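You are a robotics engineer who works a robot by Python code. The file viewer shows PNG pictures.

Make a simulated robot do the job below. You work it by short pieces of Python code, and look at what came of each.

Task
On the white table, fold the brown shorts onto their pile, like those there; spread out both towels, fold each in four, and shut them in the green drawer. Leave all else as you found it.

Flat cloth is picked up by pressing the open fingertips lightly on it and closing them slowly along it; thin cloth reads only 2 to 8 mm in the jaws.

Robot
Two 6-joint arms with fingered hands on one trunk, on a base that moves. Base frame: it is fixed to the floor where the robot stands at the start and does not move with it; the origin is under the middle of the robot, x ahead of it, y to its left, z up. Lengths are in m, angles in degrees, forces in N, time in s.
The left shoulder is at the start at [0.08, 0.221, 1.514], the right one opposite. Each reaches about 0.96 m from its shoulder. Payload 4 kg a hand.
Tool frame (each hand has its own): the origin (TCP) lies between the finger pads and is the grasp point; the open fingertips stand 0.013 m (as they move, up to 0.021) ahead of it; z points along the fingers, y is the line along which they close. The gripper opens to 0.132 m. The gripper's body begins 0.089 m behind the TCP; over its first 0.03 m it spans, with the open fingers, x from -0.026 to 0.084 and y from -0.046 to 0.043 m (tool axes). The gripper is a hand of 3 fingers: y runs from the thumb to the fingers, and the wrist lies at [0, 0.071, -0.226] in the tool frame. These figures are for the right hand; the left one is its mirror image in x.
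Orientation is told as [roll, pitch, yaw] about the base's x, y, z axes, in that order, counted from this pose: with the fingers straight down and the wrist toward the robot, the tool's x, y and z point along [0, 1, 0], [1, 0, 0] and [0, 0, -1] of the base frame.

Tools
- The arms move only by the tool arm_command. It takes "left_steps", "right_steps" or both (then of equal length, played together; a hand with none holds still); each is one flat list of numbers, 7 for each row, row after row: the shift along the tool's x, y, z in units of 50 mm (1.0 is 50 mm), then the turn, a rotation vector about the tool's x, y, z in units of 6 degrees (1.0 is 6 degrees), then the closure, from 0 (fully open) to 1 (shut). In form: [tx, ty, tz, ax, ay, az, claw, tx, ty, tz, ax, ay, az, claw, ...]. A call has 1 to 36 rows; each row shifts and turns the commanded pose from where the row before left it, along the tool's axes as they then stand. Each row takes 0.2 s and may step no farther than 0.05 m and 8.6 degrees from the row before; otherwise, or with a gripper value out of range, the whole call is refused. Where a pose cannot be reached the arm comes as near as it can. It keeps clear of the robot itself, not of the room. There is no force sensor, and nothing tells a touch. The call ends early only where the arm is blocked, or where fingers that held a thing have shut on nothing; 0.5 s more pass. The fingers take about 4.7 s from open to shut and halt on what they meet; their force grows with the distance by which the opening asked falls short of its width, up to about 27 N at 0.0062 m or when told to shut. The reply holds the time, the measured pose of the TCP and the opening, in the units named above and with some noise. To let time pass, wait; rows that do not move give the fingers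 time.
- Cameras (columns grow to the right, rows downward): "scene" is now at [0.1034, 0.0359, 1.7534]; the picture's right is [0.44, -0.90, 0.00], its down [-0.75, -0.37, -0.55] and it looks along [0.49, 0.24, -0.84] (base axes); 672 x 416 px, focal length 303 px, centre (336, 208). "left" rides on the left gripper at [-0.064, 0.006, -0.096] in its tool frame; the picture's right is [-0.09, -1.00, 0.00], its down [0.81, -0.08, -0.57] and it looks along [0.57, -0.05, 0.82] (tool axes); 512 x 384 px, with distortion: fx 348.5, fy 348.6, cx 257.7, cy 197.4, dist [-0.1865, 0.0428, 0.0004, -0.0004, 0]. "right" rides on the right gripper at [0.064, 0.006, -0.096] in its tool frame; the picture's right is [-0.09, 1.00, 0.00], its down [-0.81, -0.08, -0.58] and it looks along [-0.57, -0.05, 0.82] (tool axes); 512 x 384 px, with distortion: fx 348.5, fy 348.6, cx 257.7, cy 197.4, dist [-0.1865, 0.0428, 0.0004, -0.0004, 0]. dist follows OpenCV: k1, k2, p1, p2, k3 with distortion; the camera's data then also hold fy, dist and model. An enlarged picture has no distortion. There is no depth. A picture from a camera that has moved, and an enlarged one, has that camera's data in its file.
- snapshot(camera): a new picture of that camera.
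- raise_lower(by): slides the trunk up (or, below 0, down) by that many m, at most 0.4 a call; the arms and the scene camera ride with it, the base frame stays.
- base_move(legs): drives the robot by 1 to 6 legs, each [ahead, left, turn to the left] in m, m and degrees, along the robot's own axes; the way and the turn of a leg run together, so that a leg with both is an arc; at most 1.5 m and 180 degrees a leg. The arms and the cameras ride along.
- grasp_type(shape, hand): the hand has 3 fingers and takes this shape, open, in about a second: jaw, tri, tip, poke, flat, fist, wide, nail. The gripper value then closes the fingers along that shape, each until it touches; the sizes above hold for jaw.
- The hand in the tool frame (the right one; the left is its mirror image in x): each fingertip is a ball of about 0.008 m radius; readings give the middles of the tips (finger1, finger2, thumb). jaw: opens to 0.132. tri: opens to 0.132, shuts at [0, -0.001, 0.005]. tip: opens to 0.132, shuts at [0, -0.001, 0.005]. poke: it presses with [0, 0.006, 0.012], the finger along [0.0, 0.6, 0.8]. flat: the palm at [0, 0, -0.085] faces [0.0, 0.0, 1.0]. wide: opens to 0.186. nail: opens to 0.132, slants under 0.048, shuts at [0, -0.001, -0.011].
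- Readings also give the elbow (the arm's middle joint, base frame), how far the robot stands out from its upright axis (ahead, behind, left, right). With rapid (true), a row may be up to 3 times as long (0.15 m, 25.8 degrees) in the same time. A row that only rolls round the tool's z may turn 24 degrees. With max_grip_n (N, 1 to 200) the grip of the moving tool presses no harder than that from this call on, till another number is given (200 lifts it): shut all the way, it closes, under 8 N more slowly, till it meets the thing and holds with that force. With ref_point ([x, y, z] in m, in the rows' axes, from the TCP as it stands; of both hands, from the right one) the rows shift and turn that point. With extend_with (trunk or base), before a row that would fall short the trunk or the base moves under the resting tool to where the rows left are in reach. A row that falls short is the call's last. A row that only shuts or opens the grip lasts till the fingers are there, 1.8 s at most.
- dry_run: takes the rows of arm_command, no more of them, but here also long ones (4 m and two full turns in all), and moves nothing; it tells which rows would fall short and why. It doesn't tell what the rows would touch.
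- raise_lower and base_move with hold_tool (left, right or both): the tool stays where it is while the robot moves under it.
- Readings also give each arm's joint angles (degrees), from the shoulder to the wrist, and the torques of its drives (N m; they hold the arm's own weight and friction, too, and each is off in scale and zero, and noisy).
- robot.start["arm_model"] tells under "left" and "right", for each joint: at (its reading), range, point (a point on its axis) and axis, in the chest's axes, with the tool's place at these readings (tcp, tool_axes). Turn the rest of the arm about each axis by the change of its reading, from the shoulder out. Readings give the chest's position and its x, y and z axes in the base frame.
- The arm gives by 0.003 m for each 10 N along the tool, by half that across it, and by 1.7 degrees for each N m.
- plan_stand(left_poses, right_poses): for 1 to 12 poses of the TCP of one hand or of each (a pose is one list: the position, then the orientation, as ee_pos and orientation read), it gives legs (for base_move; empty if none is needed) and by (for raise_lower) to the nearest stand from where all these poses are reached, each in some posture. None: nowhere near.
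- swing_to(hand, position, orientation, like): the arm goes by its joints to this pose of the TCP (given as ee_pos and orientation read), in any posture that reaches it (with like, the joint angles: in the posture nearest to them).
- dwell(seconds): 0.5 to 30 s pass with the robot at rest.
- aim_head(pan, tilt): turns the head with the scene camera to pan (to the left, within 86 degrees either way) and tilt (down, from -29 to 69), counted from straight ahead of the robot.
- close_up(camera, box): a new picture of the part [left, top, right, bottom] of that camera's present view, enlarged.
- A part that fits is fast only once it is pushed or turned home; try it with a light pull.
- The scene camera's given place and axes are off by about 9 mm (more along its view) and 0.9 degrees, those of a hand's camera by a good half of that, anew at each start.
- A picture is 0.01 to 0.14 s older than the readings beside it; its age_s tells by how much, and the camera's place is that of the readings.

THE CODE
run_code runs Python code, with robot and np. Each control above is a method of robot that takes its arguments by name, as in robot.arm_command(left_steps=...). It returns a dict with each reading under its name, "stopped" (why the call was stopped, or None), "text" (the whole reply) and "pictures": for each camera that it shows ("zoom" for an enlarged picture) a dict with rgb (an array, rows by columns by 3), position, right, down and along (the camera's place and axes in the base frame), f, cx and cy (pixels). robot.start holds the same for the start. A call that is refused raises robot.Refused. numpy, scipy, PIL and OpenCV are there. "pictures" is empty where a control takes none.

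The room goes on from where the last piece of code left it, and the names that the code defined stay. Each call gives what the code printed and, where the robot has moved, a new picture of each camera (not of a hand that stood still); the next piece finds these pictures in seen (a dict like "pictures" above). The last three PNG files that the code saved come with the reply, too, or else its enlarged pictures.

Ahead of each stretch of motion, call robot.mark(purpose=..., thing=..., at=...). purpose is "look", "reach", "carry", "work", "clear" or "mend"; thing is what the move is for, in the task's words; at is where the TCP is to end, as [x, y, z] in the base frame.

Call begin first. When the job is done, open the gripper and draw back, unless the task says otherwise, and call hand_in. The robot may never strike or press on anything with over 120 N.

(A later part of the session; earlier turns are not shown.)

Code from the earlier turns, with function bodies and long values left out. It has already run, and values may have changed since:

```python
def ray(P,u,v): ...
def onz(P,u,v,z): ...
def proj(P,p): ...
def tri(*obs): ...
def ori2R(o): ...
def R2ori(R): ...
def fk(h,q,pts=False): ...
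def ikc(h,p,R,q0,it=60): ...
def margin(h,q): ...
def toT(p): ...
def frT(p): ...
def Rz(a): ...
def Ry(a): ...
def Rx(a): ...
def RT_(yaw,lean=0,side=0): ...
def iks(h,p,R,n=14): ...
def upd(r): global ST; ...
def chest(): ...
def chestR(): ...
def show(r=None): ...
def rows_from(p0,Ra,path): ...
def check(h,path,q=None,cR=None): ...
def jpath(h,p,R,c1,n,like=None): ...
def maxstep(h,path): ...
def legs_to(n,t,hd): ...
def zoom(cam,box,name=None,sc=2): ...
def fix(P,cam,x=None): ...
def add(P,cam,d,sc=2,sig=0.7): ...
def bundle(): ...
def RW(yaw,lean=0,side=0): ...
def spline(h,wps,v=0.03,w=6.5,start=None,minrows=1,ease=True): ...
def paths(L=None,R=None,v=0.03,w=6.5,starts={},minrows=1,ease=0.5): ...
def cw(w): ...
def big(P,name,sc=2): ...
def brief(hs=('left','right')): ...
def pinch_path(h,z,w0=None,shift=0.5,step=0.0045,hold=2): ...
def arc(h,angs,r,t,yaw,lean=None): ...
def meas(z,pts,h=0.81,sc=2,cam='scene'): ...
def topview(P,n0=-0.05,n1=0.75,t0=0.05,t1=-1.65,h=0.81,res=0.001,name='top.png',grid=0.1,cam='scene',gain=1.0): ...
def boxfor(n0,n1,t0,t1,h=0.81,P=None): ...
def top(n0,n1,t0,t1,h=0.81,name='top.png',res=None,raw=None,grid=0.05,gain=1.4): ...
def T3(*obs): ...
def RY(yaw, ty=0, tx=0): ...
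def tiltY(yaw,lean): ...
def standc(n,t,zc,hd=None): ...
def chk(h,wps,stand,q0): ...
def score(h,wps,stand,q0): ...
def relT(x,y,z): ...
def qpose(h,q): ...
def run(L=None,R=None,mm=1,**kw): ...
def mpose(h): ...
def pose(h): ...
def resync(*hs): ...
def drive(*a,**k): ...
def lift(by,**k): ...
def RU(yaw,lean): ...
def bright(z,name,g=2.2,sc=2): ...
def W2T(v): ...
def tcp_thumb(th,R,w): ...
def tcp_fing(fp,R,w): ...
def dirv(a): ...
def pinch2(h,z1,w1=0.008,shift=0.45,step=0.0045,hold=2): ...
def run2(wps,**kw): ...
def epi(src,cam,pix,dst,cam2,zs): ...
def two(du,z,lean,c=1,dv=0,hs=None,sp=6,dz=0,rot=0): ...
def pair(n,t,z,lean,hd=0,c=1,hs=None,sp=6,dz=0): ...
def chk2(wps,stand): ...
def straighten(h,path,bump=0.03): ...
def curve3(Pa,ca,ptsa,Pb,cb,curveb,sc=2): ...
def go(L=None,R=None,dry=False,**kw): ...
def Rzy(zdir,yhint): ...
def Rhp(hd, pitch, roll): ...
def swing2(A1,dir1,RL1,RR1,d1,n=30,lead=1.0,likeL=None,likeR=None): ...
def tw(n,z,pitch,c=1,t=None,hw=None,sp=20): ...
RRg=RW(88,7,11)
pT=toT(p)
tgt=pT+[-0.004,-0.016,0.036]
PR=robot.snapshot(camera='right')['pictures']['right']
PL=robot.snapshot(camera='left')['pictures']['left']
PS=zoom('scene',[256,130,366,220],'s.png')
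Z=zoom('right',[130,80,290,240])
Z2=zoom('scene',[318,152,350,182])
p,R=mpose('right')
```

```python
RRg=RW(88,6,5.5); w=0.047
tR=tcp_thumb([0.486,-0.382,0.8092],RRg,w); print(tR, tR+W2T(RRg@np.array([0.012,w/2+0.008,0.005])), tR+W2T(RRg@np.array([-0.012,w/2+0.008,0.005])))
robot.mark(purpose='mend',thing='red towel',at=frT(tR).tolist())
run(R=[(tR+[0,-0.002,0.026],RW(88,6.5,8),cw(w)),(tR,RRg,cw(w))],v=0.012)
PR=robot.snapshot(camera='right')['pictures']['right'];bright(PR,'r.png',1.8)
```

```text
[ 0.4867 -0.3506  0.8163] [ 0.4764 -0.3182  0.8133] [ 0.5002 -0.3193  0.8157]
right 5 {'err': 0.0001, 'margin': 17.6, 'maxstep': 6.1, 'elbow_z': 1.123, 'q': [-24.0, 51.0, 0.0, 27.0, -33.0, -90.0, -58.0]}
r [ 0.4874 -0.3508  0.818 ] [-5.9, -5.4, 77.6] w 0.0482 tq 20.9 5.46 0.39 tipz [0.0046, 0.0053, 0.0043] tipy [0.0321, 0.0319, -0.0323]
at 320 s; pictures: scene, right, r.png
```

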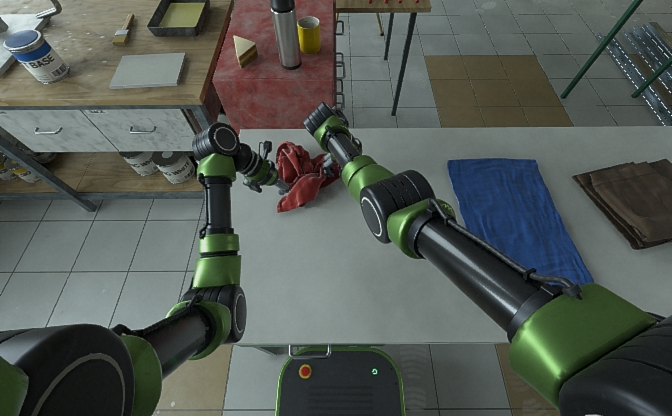

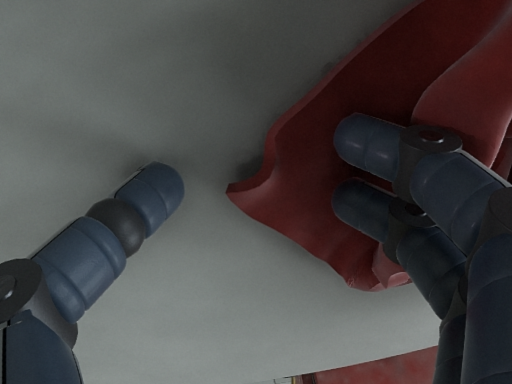

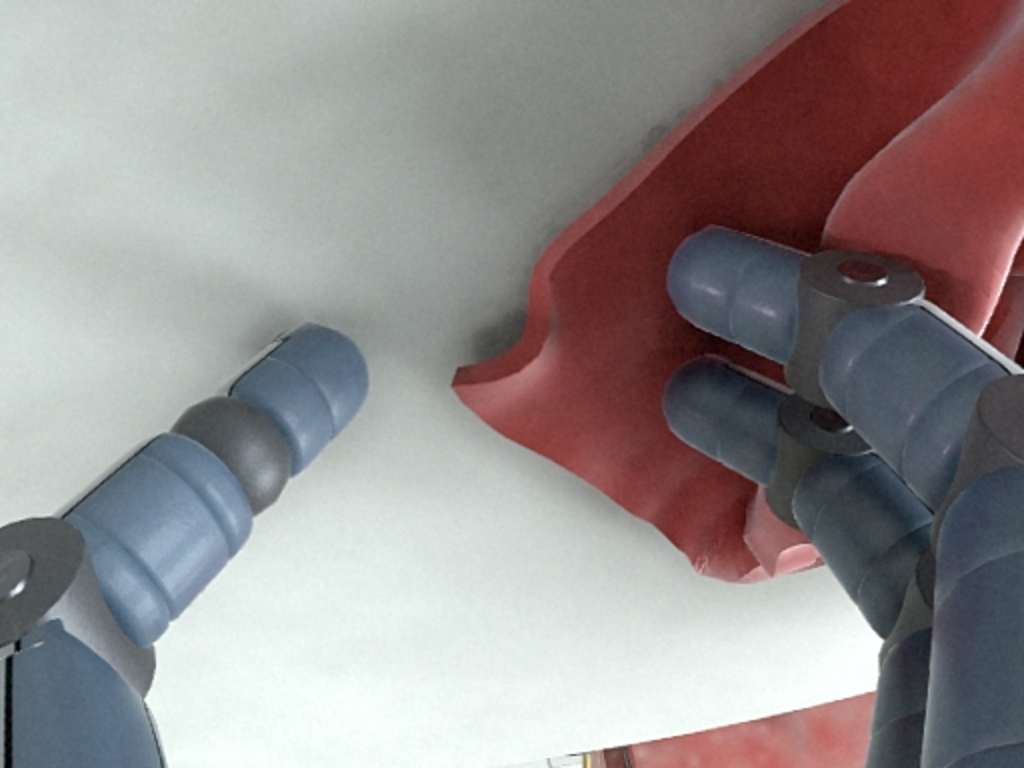

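```python
Z2=zoom('scene',[318,152,350,182]);bright(Z2,'s.png',2.0)
for h in (0.81,0.818,0.826): meas(PR,[(455,375),(535,270)],h=h,cam='right')
p,R=mpose('right');print('thumb',toT(p+R@np.array([0,-0.0323,0.0043])))
```

```text
(455, 375) [ 0.4923 -0.3607  0.81  ]
(535, 270) [ 0.4742 -0.3448  0.81  ]
(455, 375) [ 0.4859 -0.3599  0.818 ]
(535, 270) [ 0.4694 -0.3453  0.818 ]
(455, 375) [ 0.4796 -0.359   0.826 ]
(535, 270) [ 0.4646 -0.3458  0.826 ]
thumb [ 0.4867 -0.3825  0.8107]
at 320 s; pictures: s.png
```

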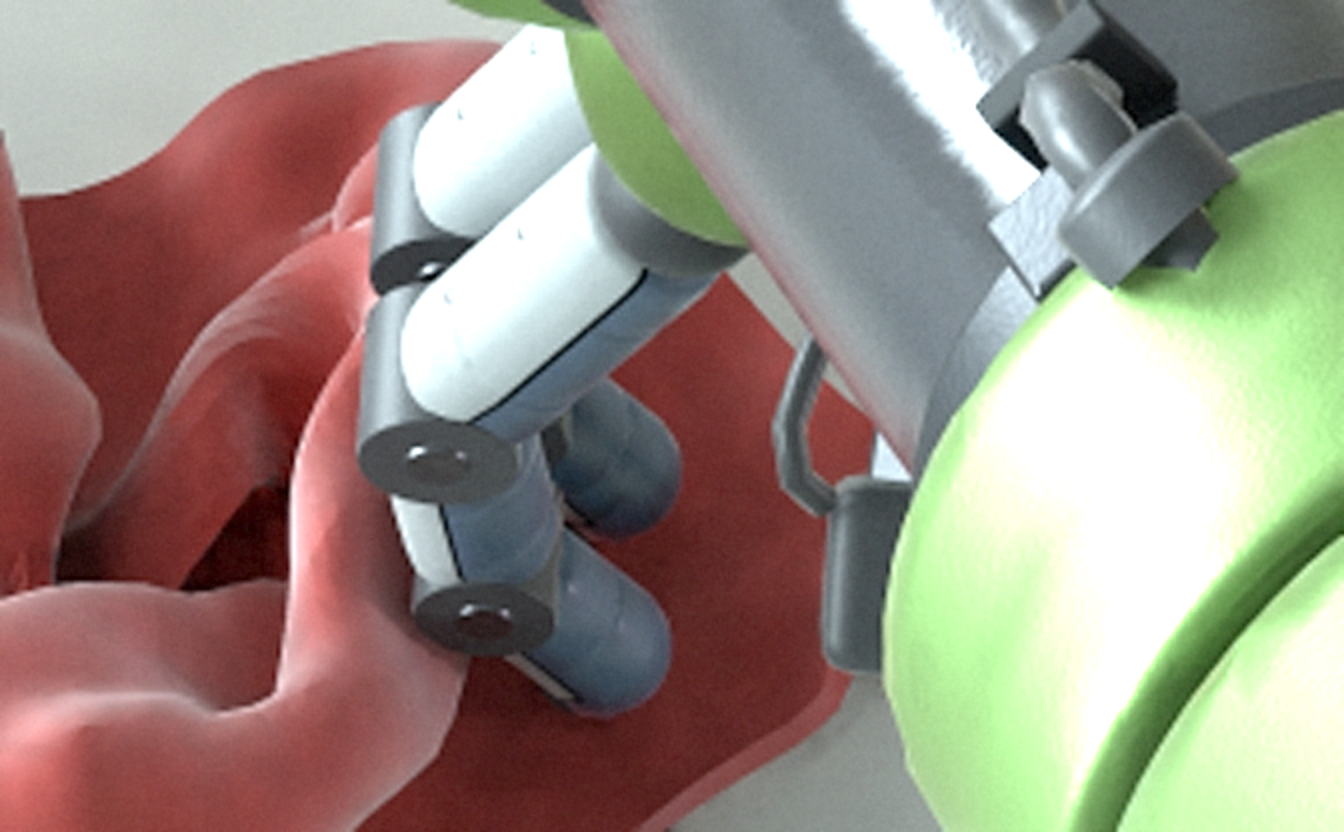

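```python
robot.mark(purpose='mend',thing='red towel',at=frT([0.487,-0.331,0.8135]).tolist())
pp=pinch2('right',0.8135,shift=0.5)
for k in range(len(pp)):
    q,Rq,c=pp[k]; q=q.copy(); q[2]=min(q[2],0.8148); pp[k]=(q,Rq,c)
print(check('right',pp))
go(R=pp); brief()
PR=robot.snapshot(camera='right')['pictures']['right'];bright(PR,'r.png',1.8)
```

```text
{'err': np.float64(0.0047), 'margin': np.float64(4.9), 'maxstep': np.float64(6.1), 'elbow_z': np.float64(1.165), 'q': [-26.0, 61.0, 0.0, 7.0, -33.0, -82.0, -51.0]}
l [ 0.3851 -0.1487  0.8774] [-13.4, -3.8, 64.0] w 0.044 tq 16.36 6.56 0.05 tipz [0.0043, 0.0059, 0.004] tipy [0.0306, 0.0316, -0.0309]
r [ 0.4875 -0.3315  0.814 ] [-5.8, -5.6, 77.6] w 0.0128 tq 21.74 5.31 0.01 tipz [0.0019, 0.0039, -0.0004] tipy [0.0096, 0.0086, -0.0069]
at 323 s; pictures: scene, right, r.png
```

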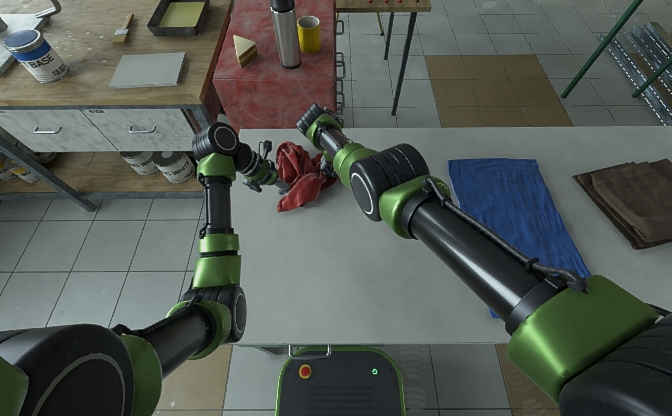

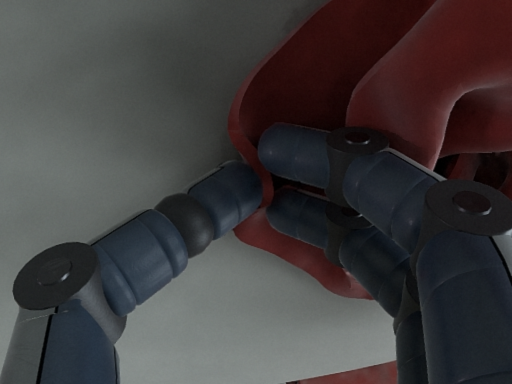

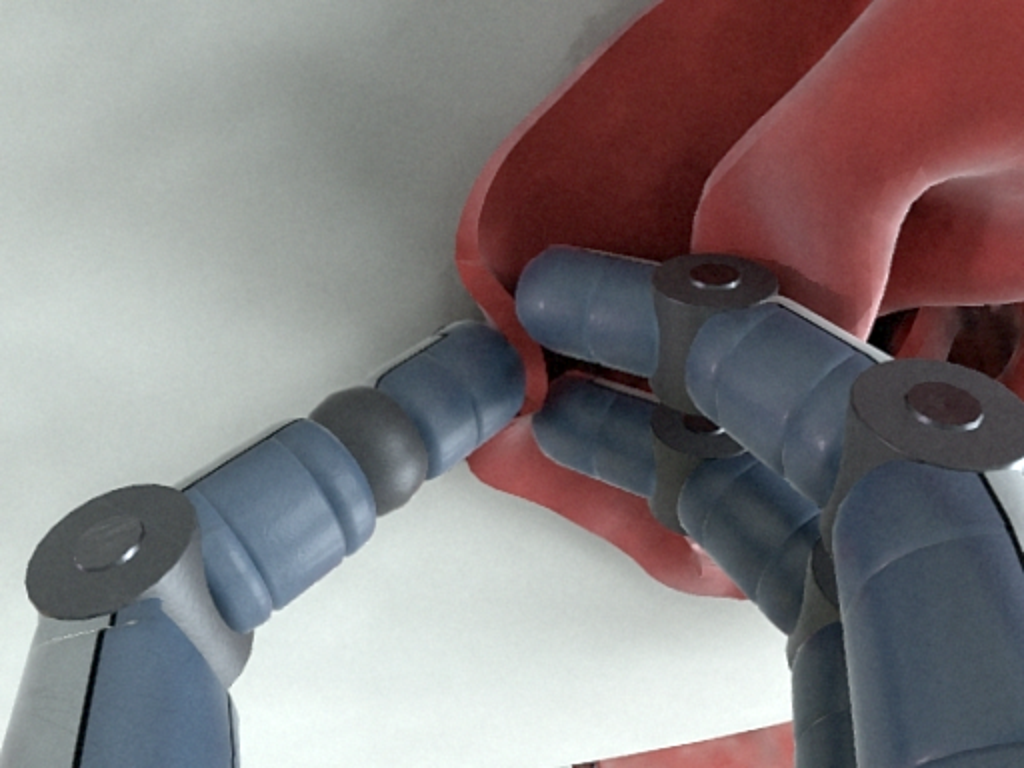

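```python
PS=zoom('scene',[256,130,366,220],'s.png')
for zc in (1.36,1.44,1.48,1.52):
    st=standc(-0.2007,-0.3455,zc)
    s=''
    for yaw,lean in ((-40,6),(-40,12),(-55,6),(-70,6),(-85,6)):
        R=RU(yaw,lean)
        s+=' | %d/%d: '%(yaw,lean)+chk('left',[((0.345,-0.16,0.87),R),((0.35,-0.165,0.815),R)],st,[-5,15,0,80,-20,-105,-30])[:9]
    print(zc,s)
    s=''
    for p,R in (((0.45,-0.36,0.87),Rhp(55,50,0)),((0.43,-0.37,0.88),Rhp(45,42,0)),((0.42,-0.38,0.88),Rhp(35,36,0))):
        s+=' | '+chk('right',[(p,R)],st,[-10,20,0,80,-20,-70,-50])
    print('   R',s)
```

```text
1.36  | -40/6: XX0 XX0 [ | -40/12: XX0 XX0 [ | -55/6: XX0 XX0 [ | -70/6: XX0 XX0 [ | -85/6: XX0 ok6 [
   R  | ok10 [ -14.   25.   80.   -0. -105.  -41.] | ok13 [ -14.   16.   92.    4. -102.  -30.] | ok20 [-14.  10.  99.   5. -95. -20.]
1.44  | -40/6: XX0 XX0 [ | -40/12: XX0 ok3 [ | -55/6: XX0 ok5 [ | -70/6: ok2 ok10  | -85/6: ok9 ok17 
   R  | ok23 [-14.  24.  67.  -0. -92. -41.] | ok26 [-14.  15.  81.   4. -89. -31.] | ok33 [-14.   8.  87.   5. -82. -21.]
1.48  | -40/6: XX0 ok7 [ | -40/12: ok0 ok10  | -55/6: ok2 ok11  | -70/6: ok8 ok17  | -85/6: ok15 ok23
   R  | ok30 [-14.  26.  59.  -0. -85. -41.] | ok33 [-14.  15.  73.   4. -82. -32.] | ok39 [-14.   9.  80.   5. -76. -22.]
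1.52  | -40/6: ok4 ok16  | -40/12: ok7 ok18  | -55/6: ok8 ok20  | -70/6: ok14 ok25 | -85/6: ok21 ok31
   R  | ok39 [-14.  28.  48.  -0. -76. -41.] | ok40 [-14.  17.  65.   4. -75. -32.] | ok47 [-14.  10.  71.   5. -68. -22.]
at 323 s; pictures: s.png
```

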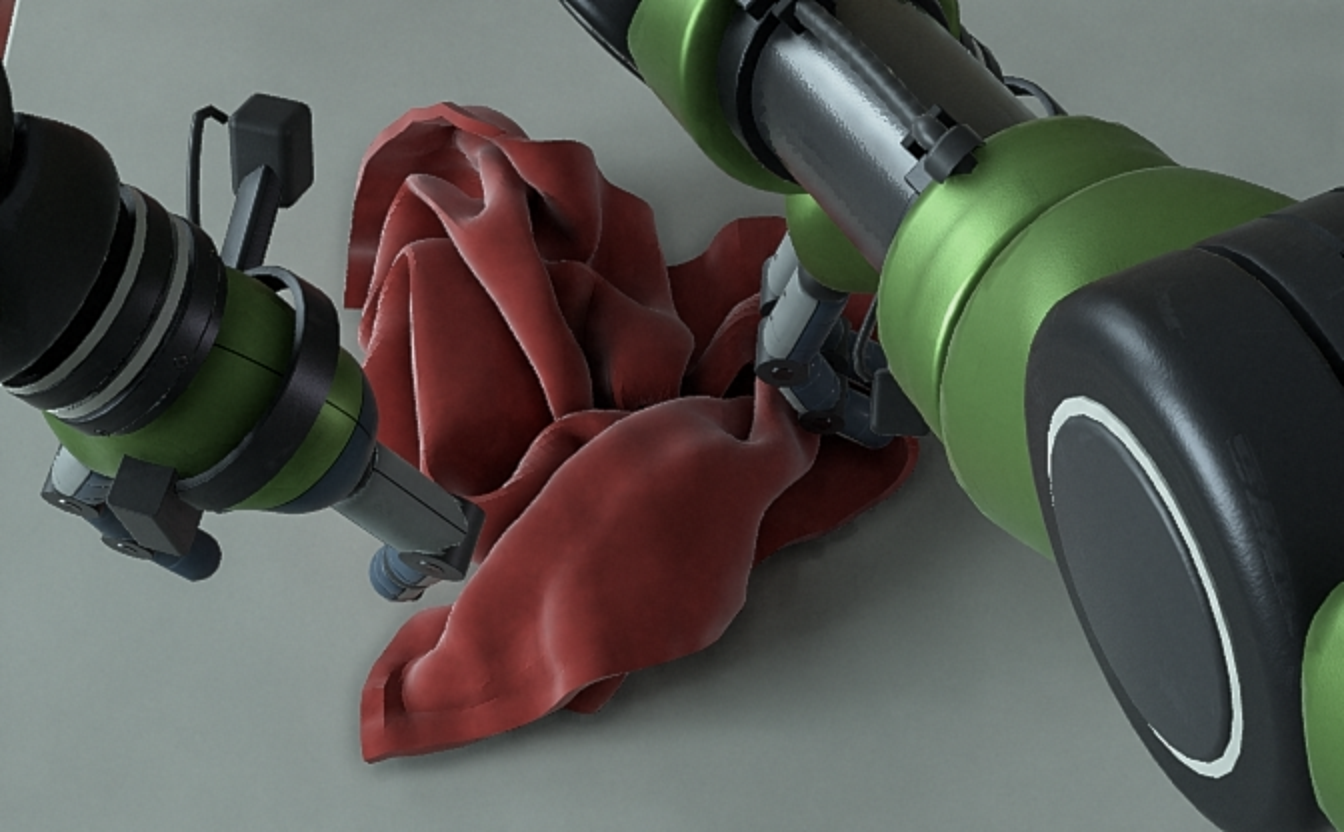

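```python
robot.mark(purpose='work',thing='red towel',at=frT([0.445,-0.36,0.868]).tolist())
run(R=[((0.482,-0.338,0.835),RU(80,16),1),((0.445,-0.36,0.868),Rhp(52,48,0),1)],v=0.015)
robot.mark(purpose='reach',thing='red towel',at=frT([0.345,-0.158,0.86]).tolist())
r=lift(1.53-1.3606,hold_tool='both');print(r['stopped']);brief()
RLg=RU(-45,7)
L=straighten('left',jpath('left',frT([0.345,-0.155,0.858]),RLg,cw(0.046),18,like=[-8,30,0,45,-10,-100,-40]),0.005)
print(check('left',L)); print([round(float(W2T(R[:,2])[2]),2) for p,R,c in L])
go(L=L);brief()
PL=robot.snapshot(camera='left')['pictures']['left'];bright(PL,'l.png',1.3)
PR=robot.snapshot(camera='right')['pictures']['right'];bright(PR,'r.png',1.5)
PS=zoom('scene',boxfor(0.28,0.62,-0.08,-0.42,0.83),'s.png')
```

```text
right 10 {'err': 0.0001, 'margin': 10.0, 'maxstep': 12.0, 'elbow_z': 1.029, 'q': [-14.0, 23.0, 0.0, 82.0, 1.0, -104.0, -37.0]}
r [ 0.4446 -0.3606  0.8672] [-0.1, -41.8, 41.9] w 0.0072 tq 16.99 7.89 0.21 tipz [0.0042, 0.0044, -0.0001] tipy [0.0104, 0.0089, -0.007]
None
l [ 0.3855 -0.1488  0.8763] [-13.4, -3.8, 64.0] w 0.044 tq 16.84 6.09 0.03 tipz [0.0043, 0.0059, 0.004] tipy [0.0306, 0.0316, -0.0309]
r [ 0.4446 -0.3604  0.8661] [-0.1, -41.8, 41.9] w 0.0072 tq 18.36 6.72 0.22 tipz [0.0042, 0.0044, -0.0001] tipy [0.0104, 0.0089, -0.007]
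{'err': np.float64(0.0), 'margin': np.float64(9.6), 'maxstep': np.float64(7.4), 'elbow_z': np.float64(1.17), 'q': [-7.0, 21.0, 0.0, 58.0, -20.0, -105.0, -39.0]}
[-0.97, -0.96, -0.95, -0.94, -0.93, -0.92, -0.91, -0.91, -0.91, -0.92, -0.93, -0.94, -0.95, -0.96, -0.97, -0.98, -0.99, -0.99]
l [ 0.3444 -0.1551  0.8589] [-0.1, -7.0, -55.4] w 0.044 tq 18.14 5.51 -0.44 tipz [0.0043, 0.0059, 0.004] tipy [0.0306, 0.0316, -0.0309]
r [ 0.4447 -0.3605  0.8668] [-0.1, -41.8, 41.9] w 0.0072 tq 17.79 6.88 0.18 tipz [0.0042, 0.0044, -0.0001] tipy [0.0104, 0.0089, -0.007]
at 333 s; pictures: scene, right, left, l.png, r.png, s.png
```

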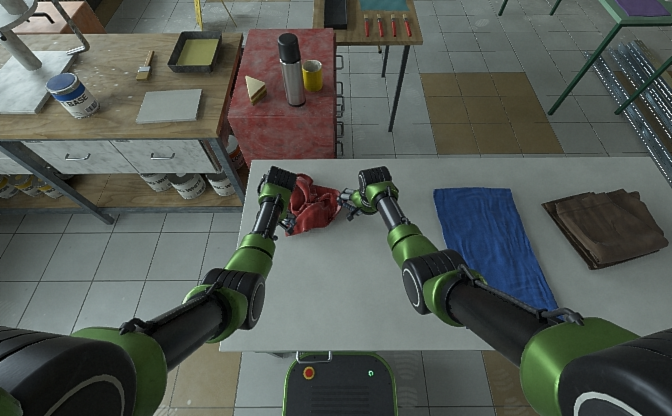

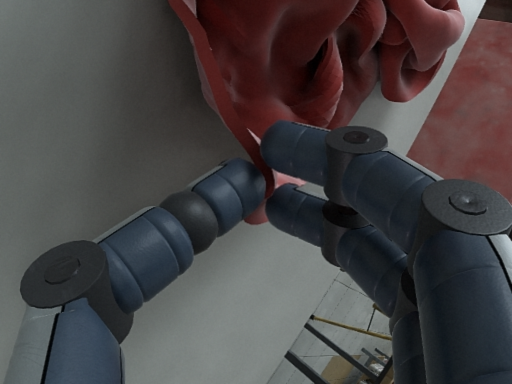

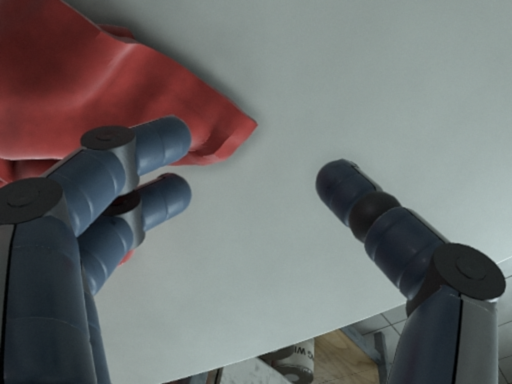

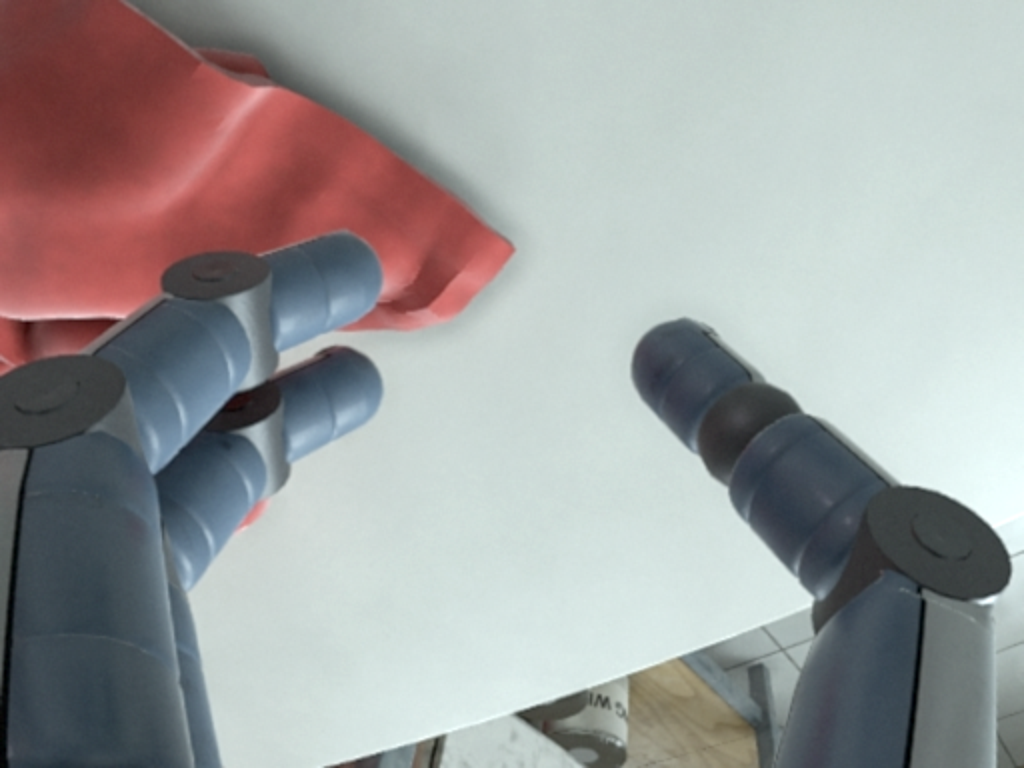

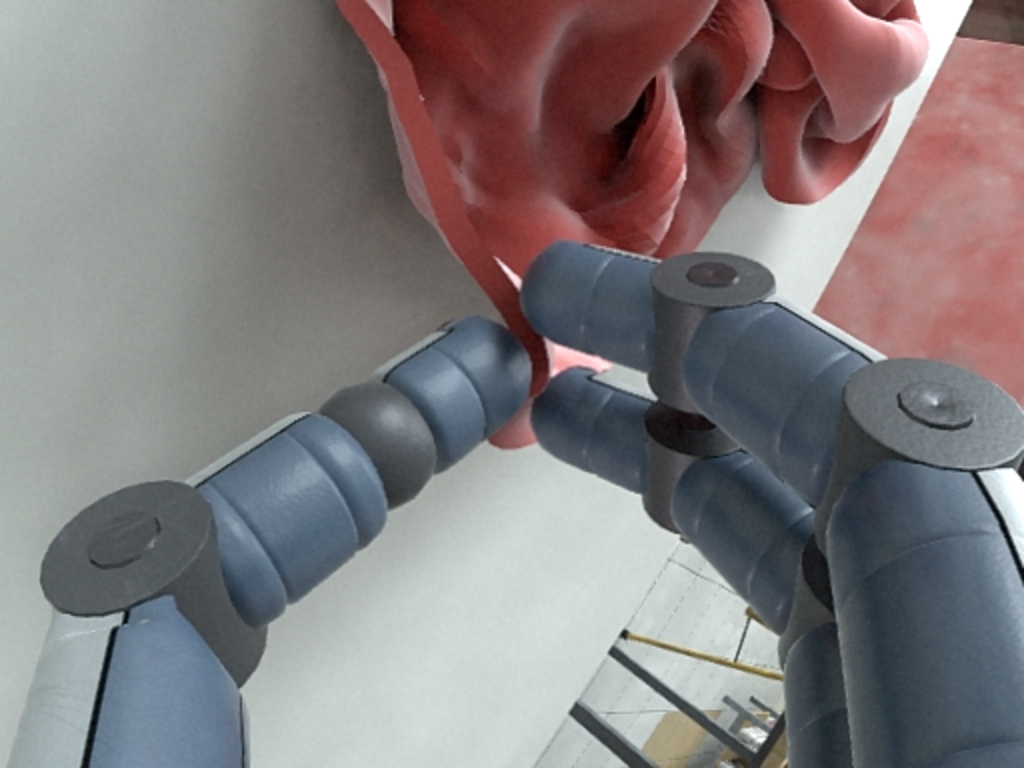

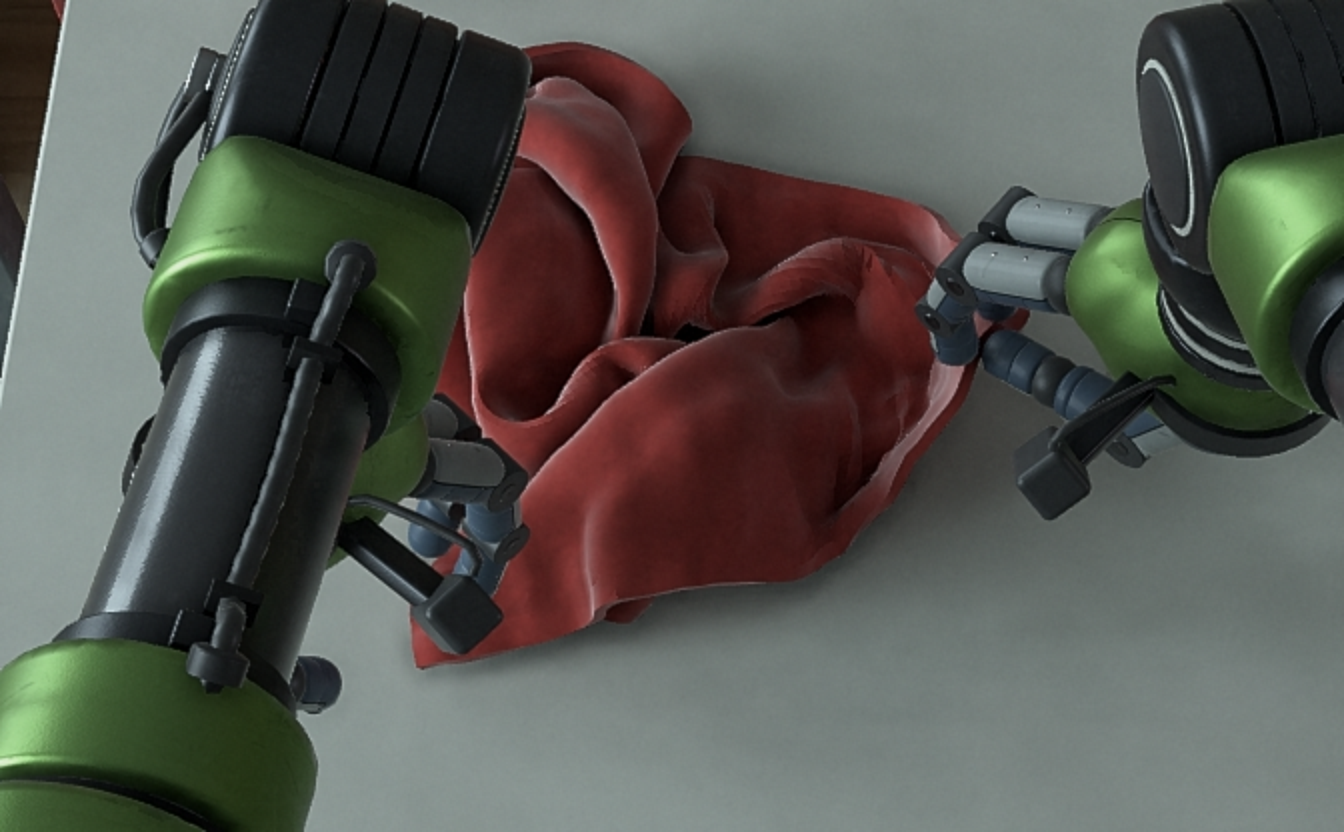

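```python
c1=T3((PL,'left',513,249),(PS,'scene',419,668))
w=0.046; RLg=RU(-45,6)
th=c1+0.0195*np.array([-0.707,0.707,0]);th[2]=0.8092
tL=tcp_thumb(th,RLg,w);print(tL,tL+W2T(RLg@np.array([0,w/2+0.008,0.005])))
robot.mark(purpose='reach',thing='red towel',at=frT(tL).tolist())
run(L=[(tL+[-0.002,0.002,0.018],RLg,cw(w)),(tL,RLg,cw(w))],v=0.012)
PL=robot.snapshot(camera='left')['pictures']['left'];bright(PL,'l.png',1.3)
```

```text
[ 0.344  -0.1609  0.8202] [0.0003 0.0003]
[ 0.352  -0.1689  0.8165] [ 0.3742 -0.1911  0.8147]
left 5 {'err': 0.0, 'margin': 10.8, 'maxstep': 4.7, 'elbow_z': 1.195, 'q': [-9.0, 28.0, 0.0, 39.0, -19.0, -95.0, -33.0]}
l [ 0.3515 -0.1695  0.8182] [-0.1, -6.2, -55.4] w 0.0442 tq 18.75 4.43 -0.1 tipz [0.0043, 0.0059, 0.004] tipy [0.0306, 0.0316, -0.0309]
at 335 s; pictures: scene, left, l.png
```

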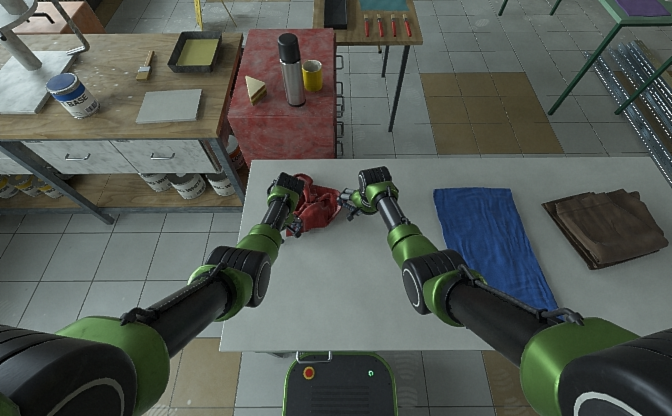

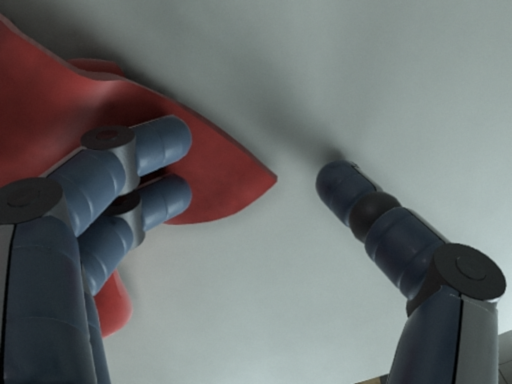

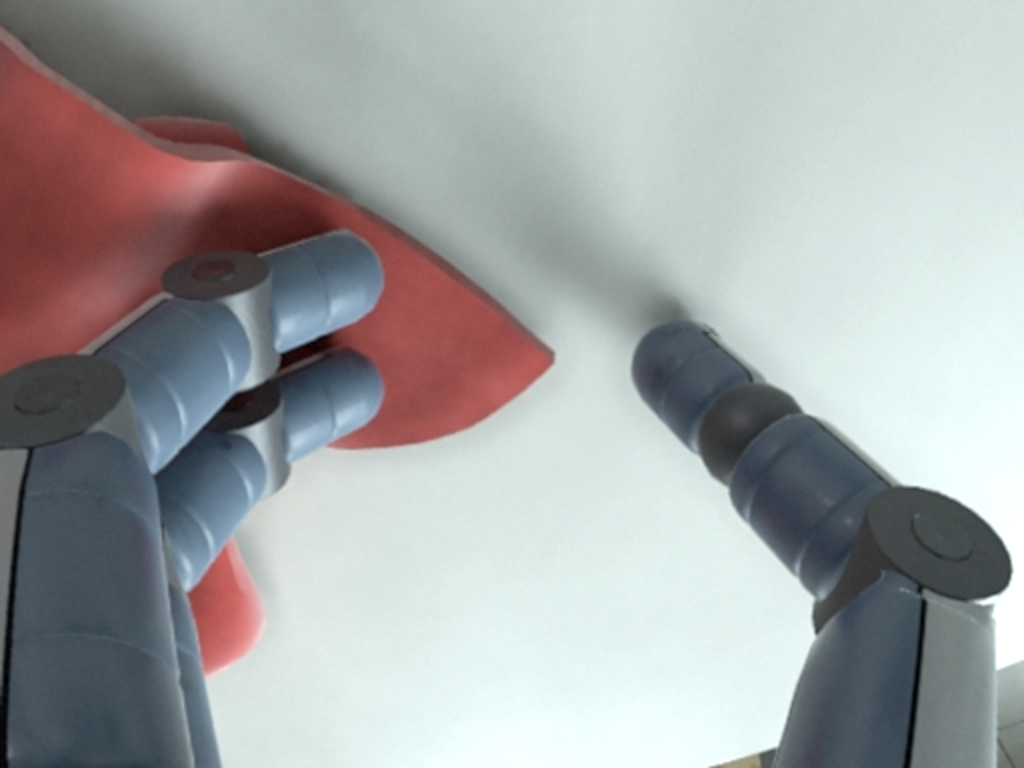

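```python
robot.mark(purpose='reach',thing='red towel',at=frT([0.365,-0.182,0.8135]).tolist())
pp=pinch2('left',0.8135,shift=0.5)
for k in range(len(pp)):
    q,Rq,c=pp[k]; q=q.copy(); q[2]=min(q[2],0.815); pp[k]=(q,Rq,c)
print(check('left',pp))
go(L=pp); brief()
PL=robot.snapshot(camera='left')['pictures']['left'];bright(PL,'l.png',1.3)
```

```text
{'err': np.float64(0.0001), 'margin': np.float64(20.3), 'maxstep': np.float64(4.5), 'elbow_z': np.float64(1.219), 'q': [-10.0, 34.0, 0.0, 28.0, -19.0, -91.0, -31.0]}
l [ 0.3649 -0.1819  0.815 ] [-0.1, -6.1, -55.4] w 0.0008 tq 19.65 5.29 -0.36 tipz [0.0029, 0.0029, -0.0001] tipy [0.0033, 0.0036, -0.0011]
r [ 0.4448 -0.3606  0.8669] [-0.1, -41.8, 41.9] w 0.0072 tq 18.04 7.12 0.16 tipz [0.0042, 0.0044, -0.0001] tipy [0.0104, 0.0089, -0.007]
at 339 s; pictures: scene, left, l.png
```

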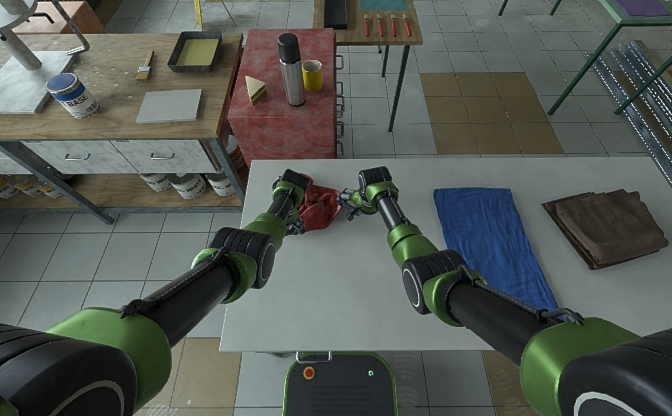

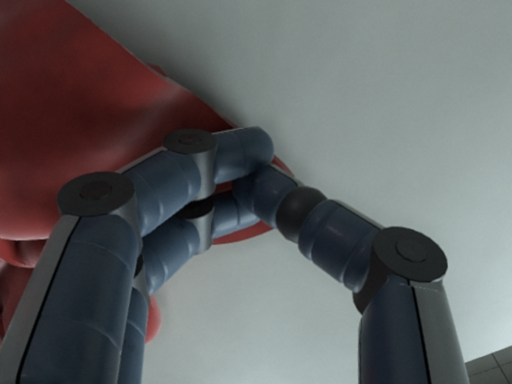

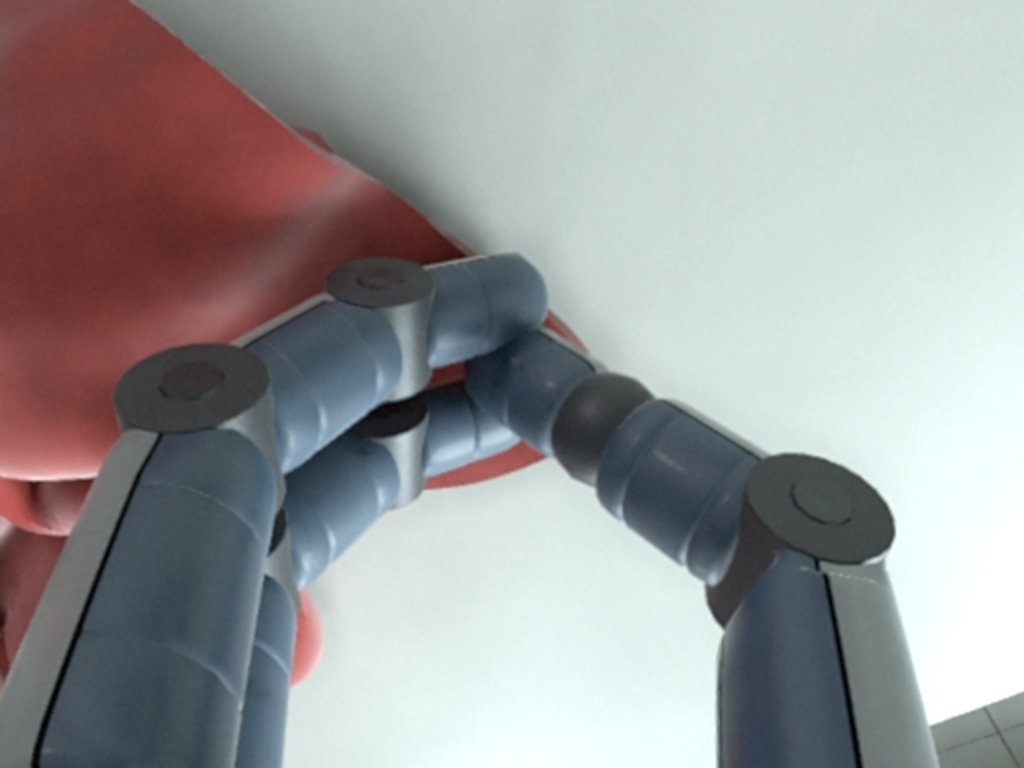

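```python
p,R=pose('left');pT=toT(p)
robot.mark(purpose='work',thing='red towel',at=frT(pT+[0,0,0.035]).tolist())
run(L=[(pT+[0.002,-0.002,0.035],RU(-45,12),1)],v=0.008)
PL=robot.snapshot(camera='left')['pictures']['left'];bright(PL,'l.png',1.3)
PS=zoom('scene',boxfor(0.28,0.5,-0.10,-0.32,0.83),'s.png')
```

```text
left 6 {'err': 0.0001, 'margin': 15.6, 'maxstep': 5.4, 'elbow_z': 1.2, 'q': [-8.0, 23.0, 0.0, 53.0, -16.0, -99.0, -36.0]}
left off by 0.010356885760073466
STOPPED stopped in row 4 (left hand): the held thing left the tool; the commanded pose is now the measured one
l [ 0.3655 -0.183   0.8384] [-0.1, -9.8, -55.4] w 0.0 tq 18.32 5.53 -0.45 tipz [0.0045, 0.0064, 0.0027] tipy [0.0025, 0.0037, -0.0001]
at 341 s; pictures: scene, left, l.png, s.png
```

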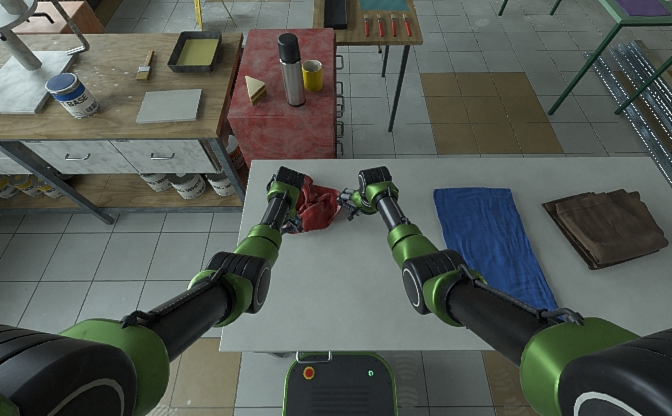

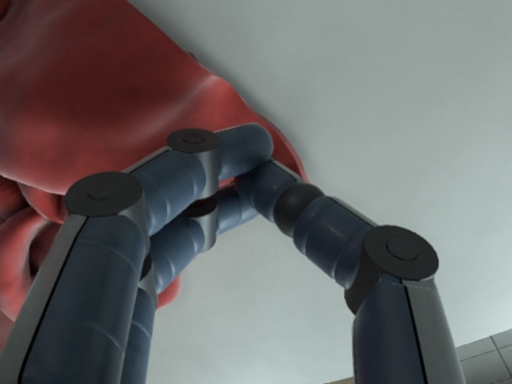

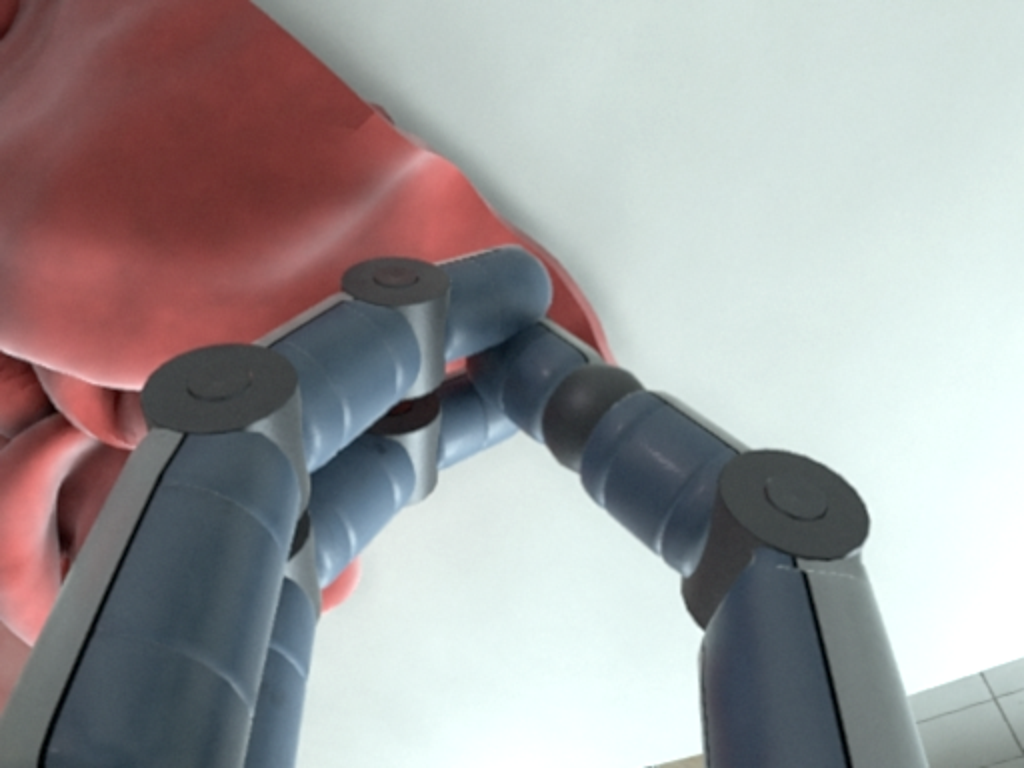

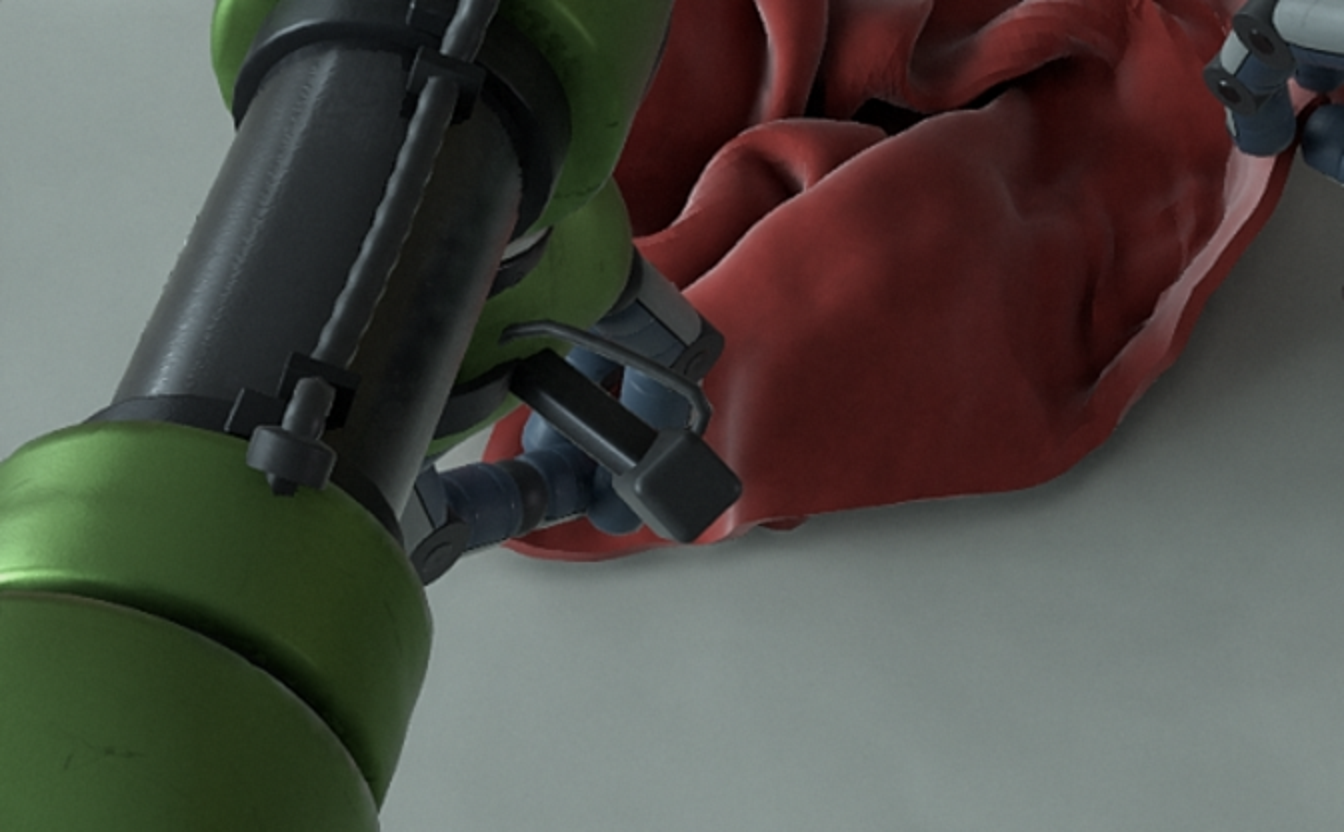

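```python
robot.mark(purpose='mend',thing='red towel',at=frT([0.349,-0.163,0.846]).tolist())
run(L=[((0.349,-0.163,0.846),RU(-48,10),cw(0.046))],v=0.008,minrows=9)
PL=robot.snapshot(camera='left')['pictures']['left'];bright(PL,'l.png',1.3)
PS=zoom('scene',boxfor(0.28,0.5,-0.10,-0.32,0.83),'s.png')
PR=zoom('right',[100,0,260,120]);bright(PR,'r.png',1.5)
```

```text
left 10 {'err': 0.0, 'margin': 14.4, 'maxstep': 1.2, 'elbow_z': 1.191, 'q': [-7.0, 20.0, 0.0, 57.0, -19.0, -101.0, -41.0]}
l [ 0.3492 -0.1626  0.8466] [-0.1, -10.0, -58.4] w 0.0456 tq 16.54 5.68 -0.43 tipz [0.0065, 0.0053, 0.0037] tipy [0.0316, 0.0307, -0.0316]
at 343 s; pictures: scene, left, l.png, s.png, r.png
```

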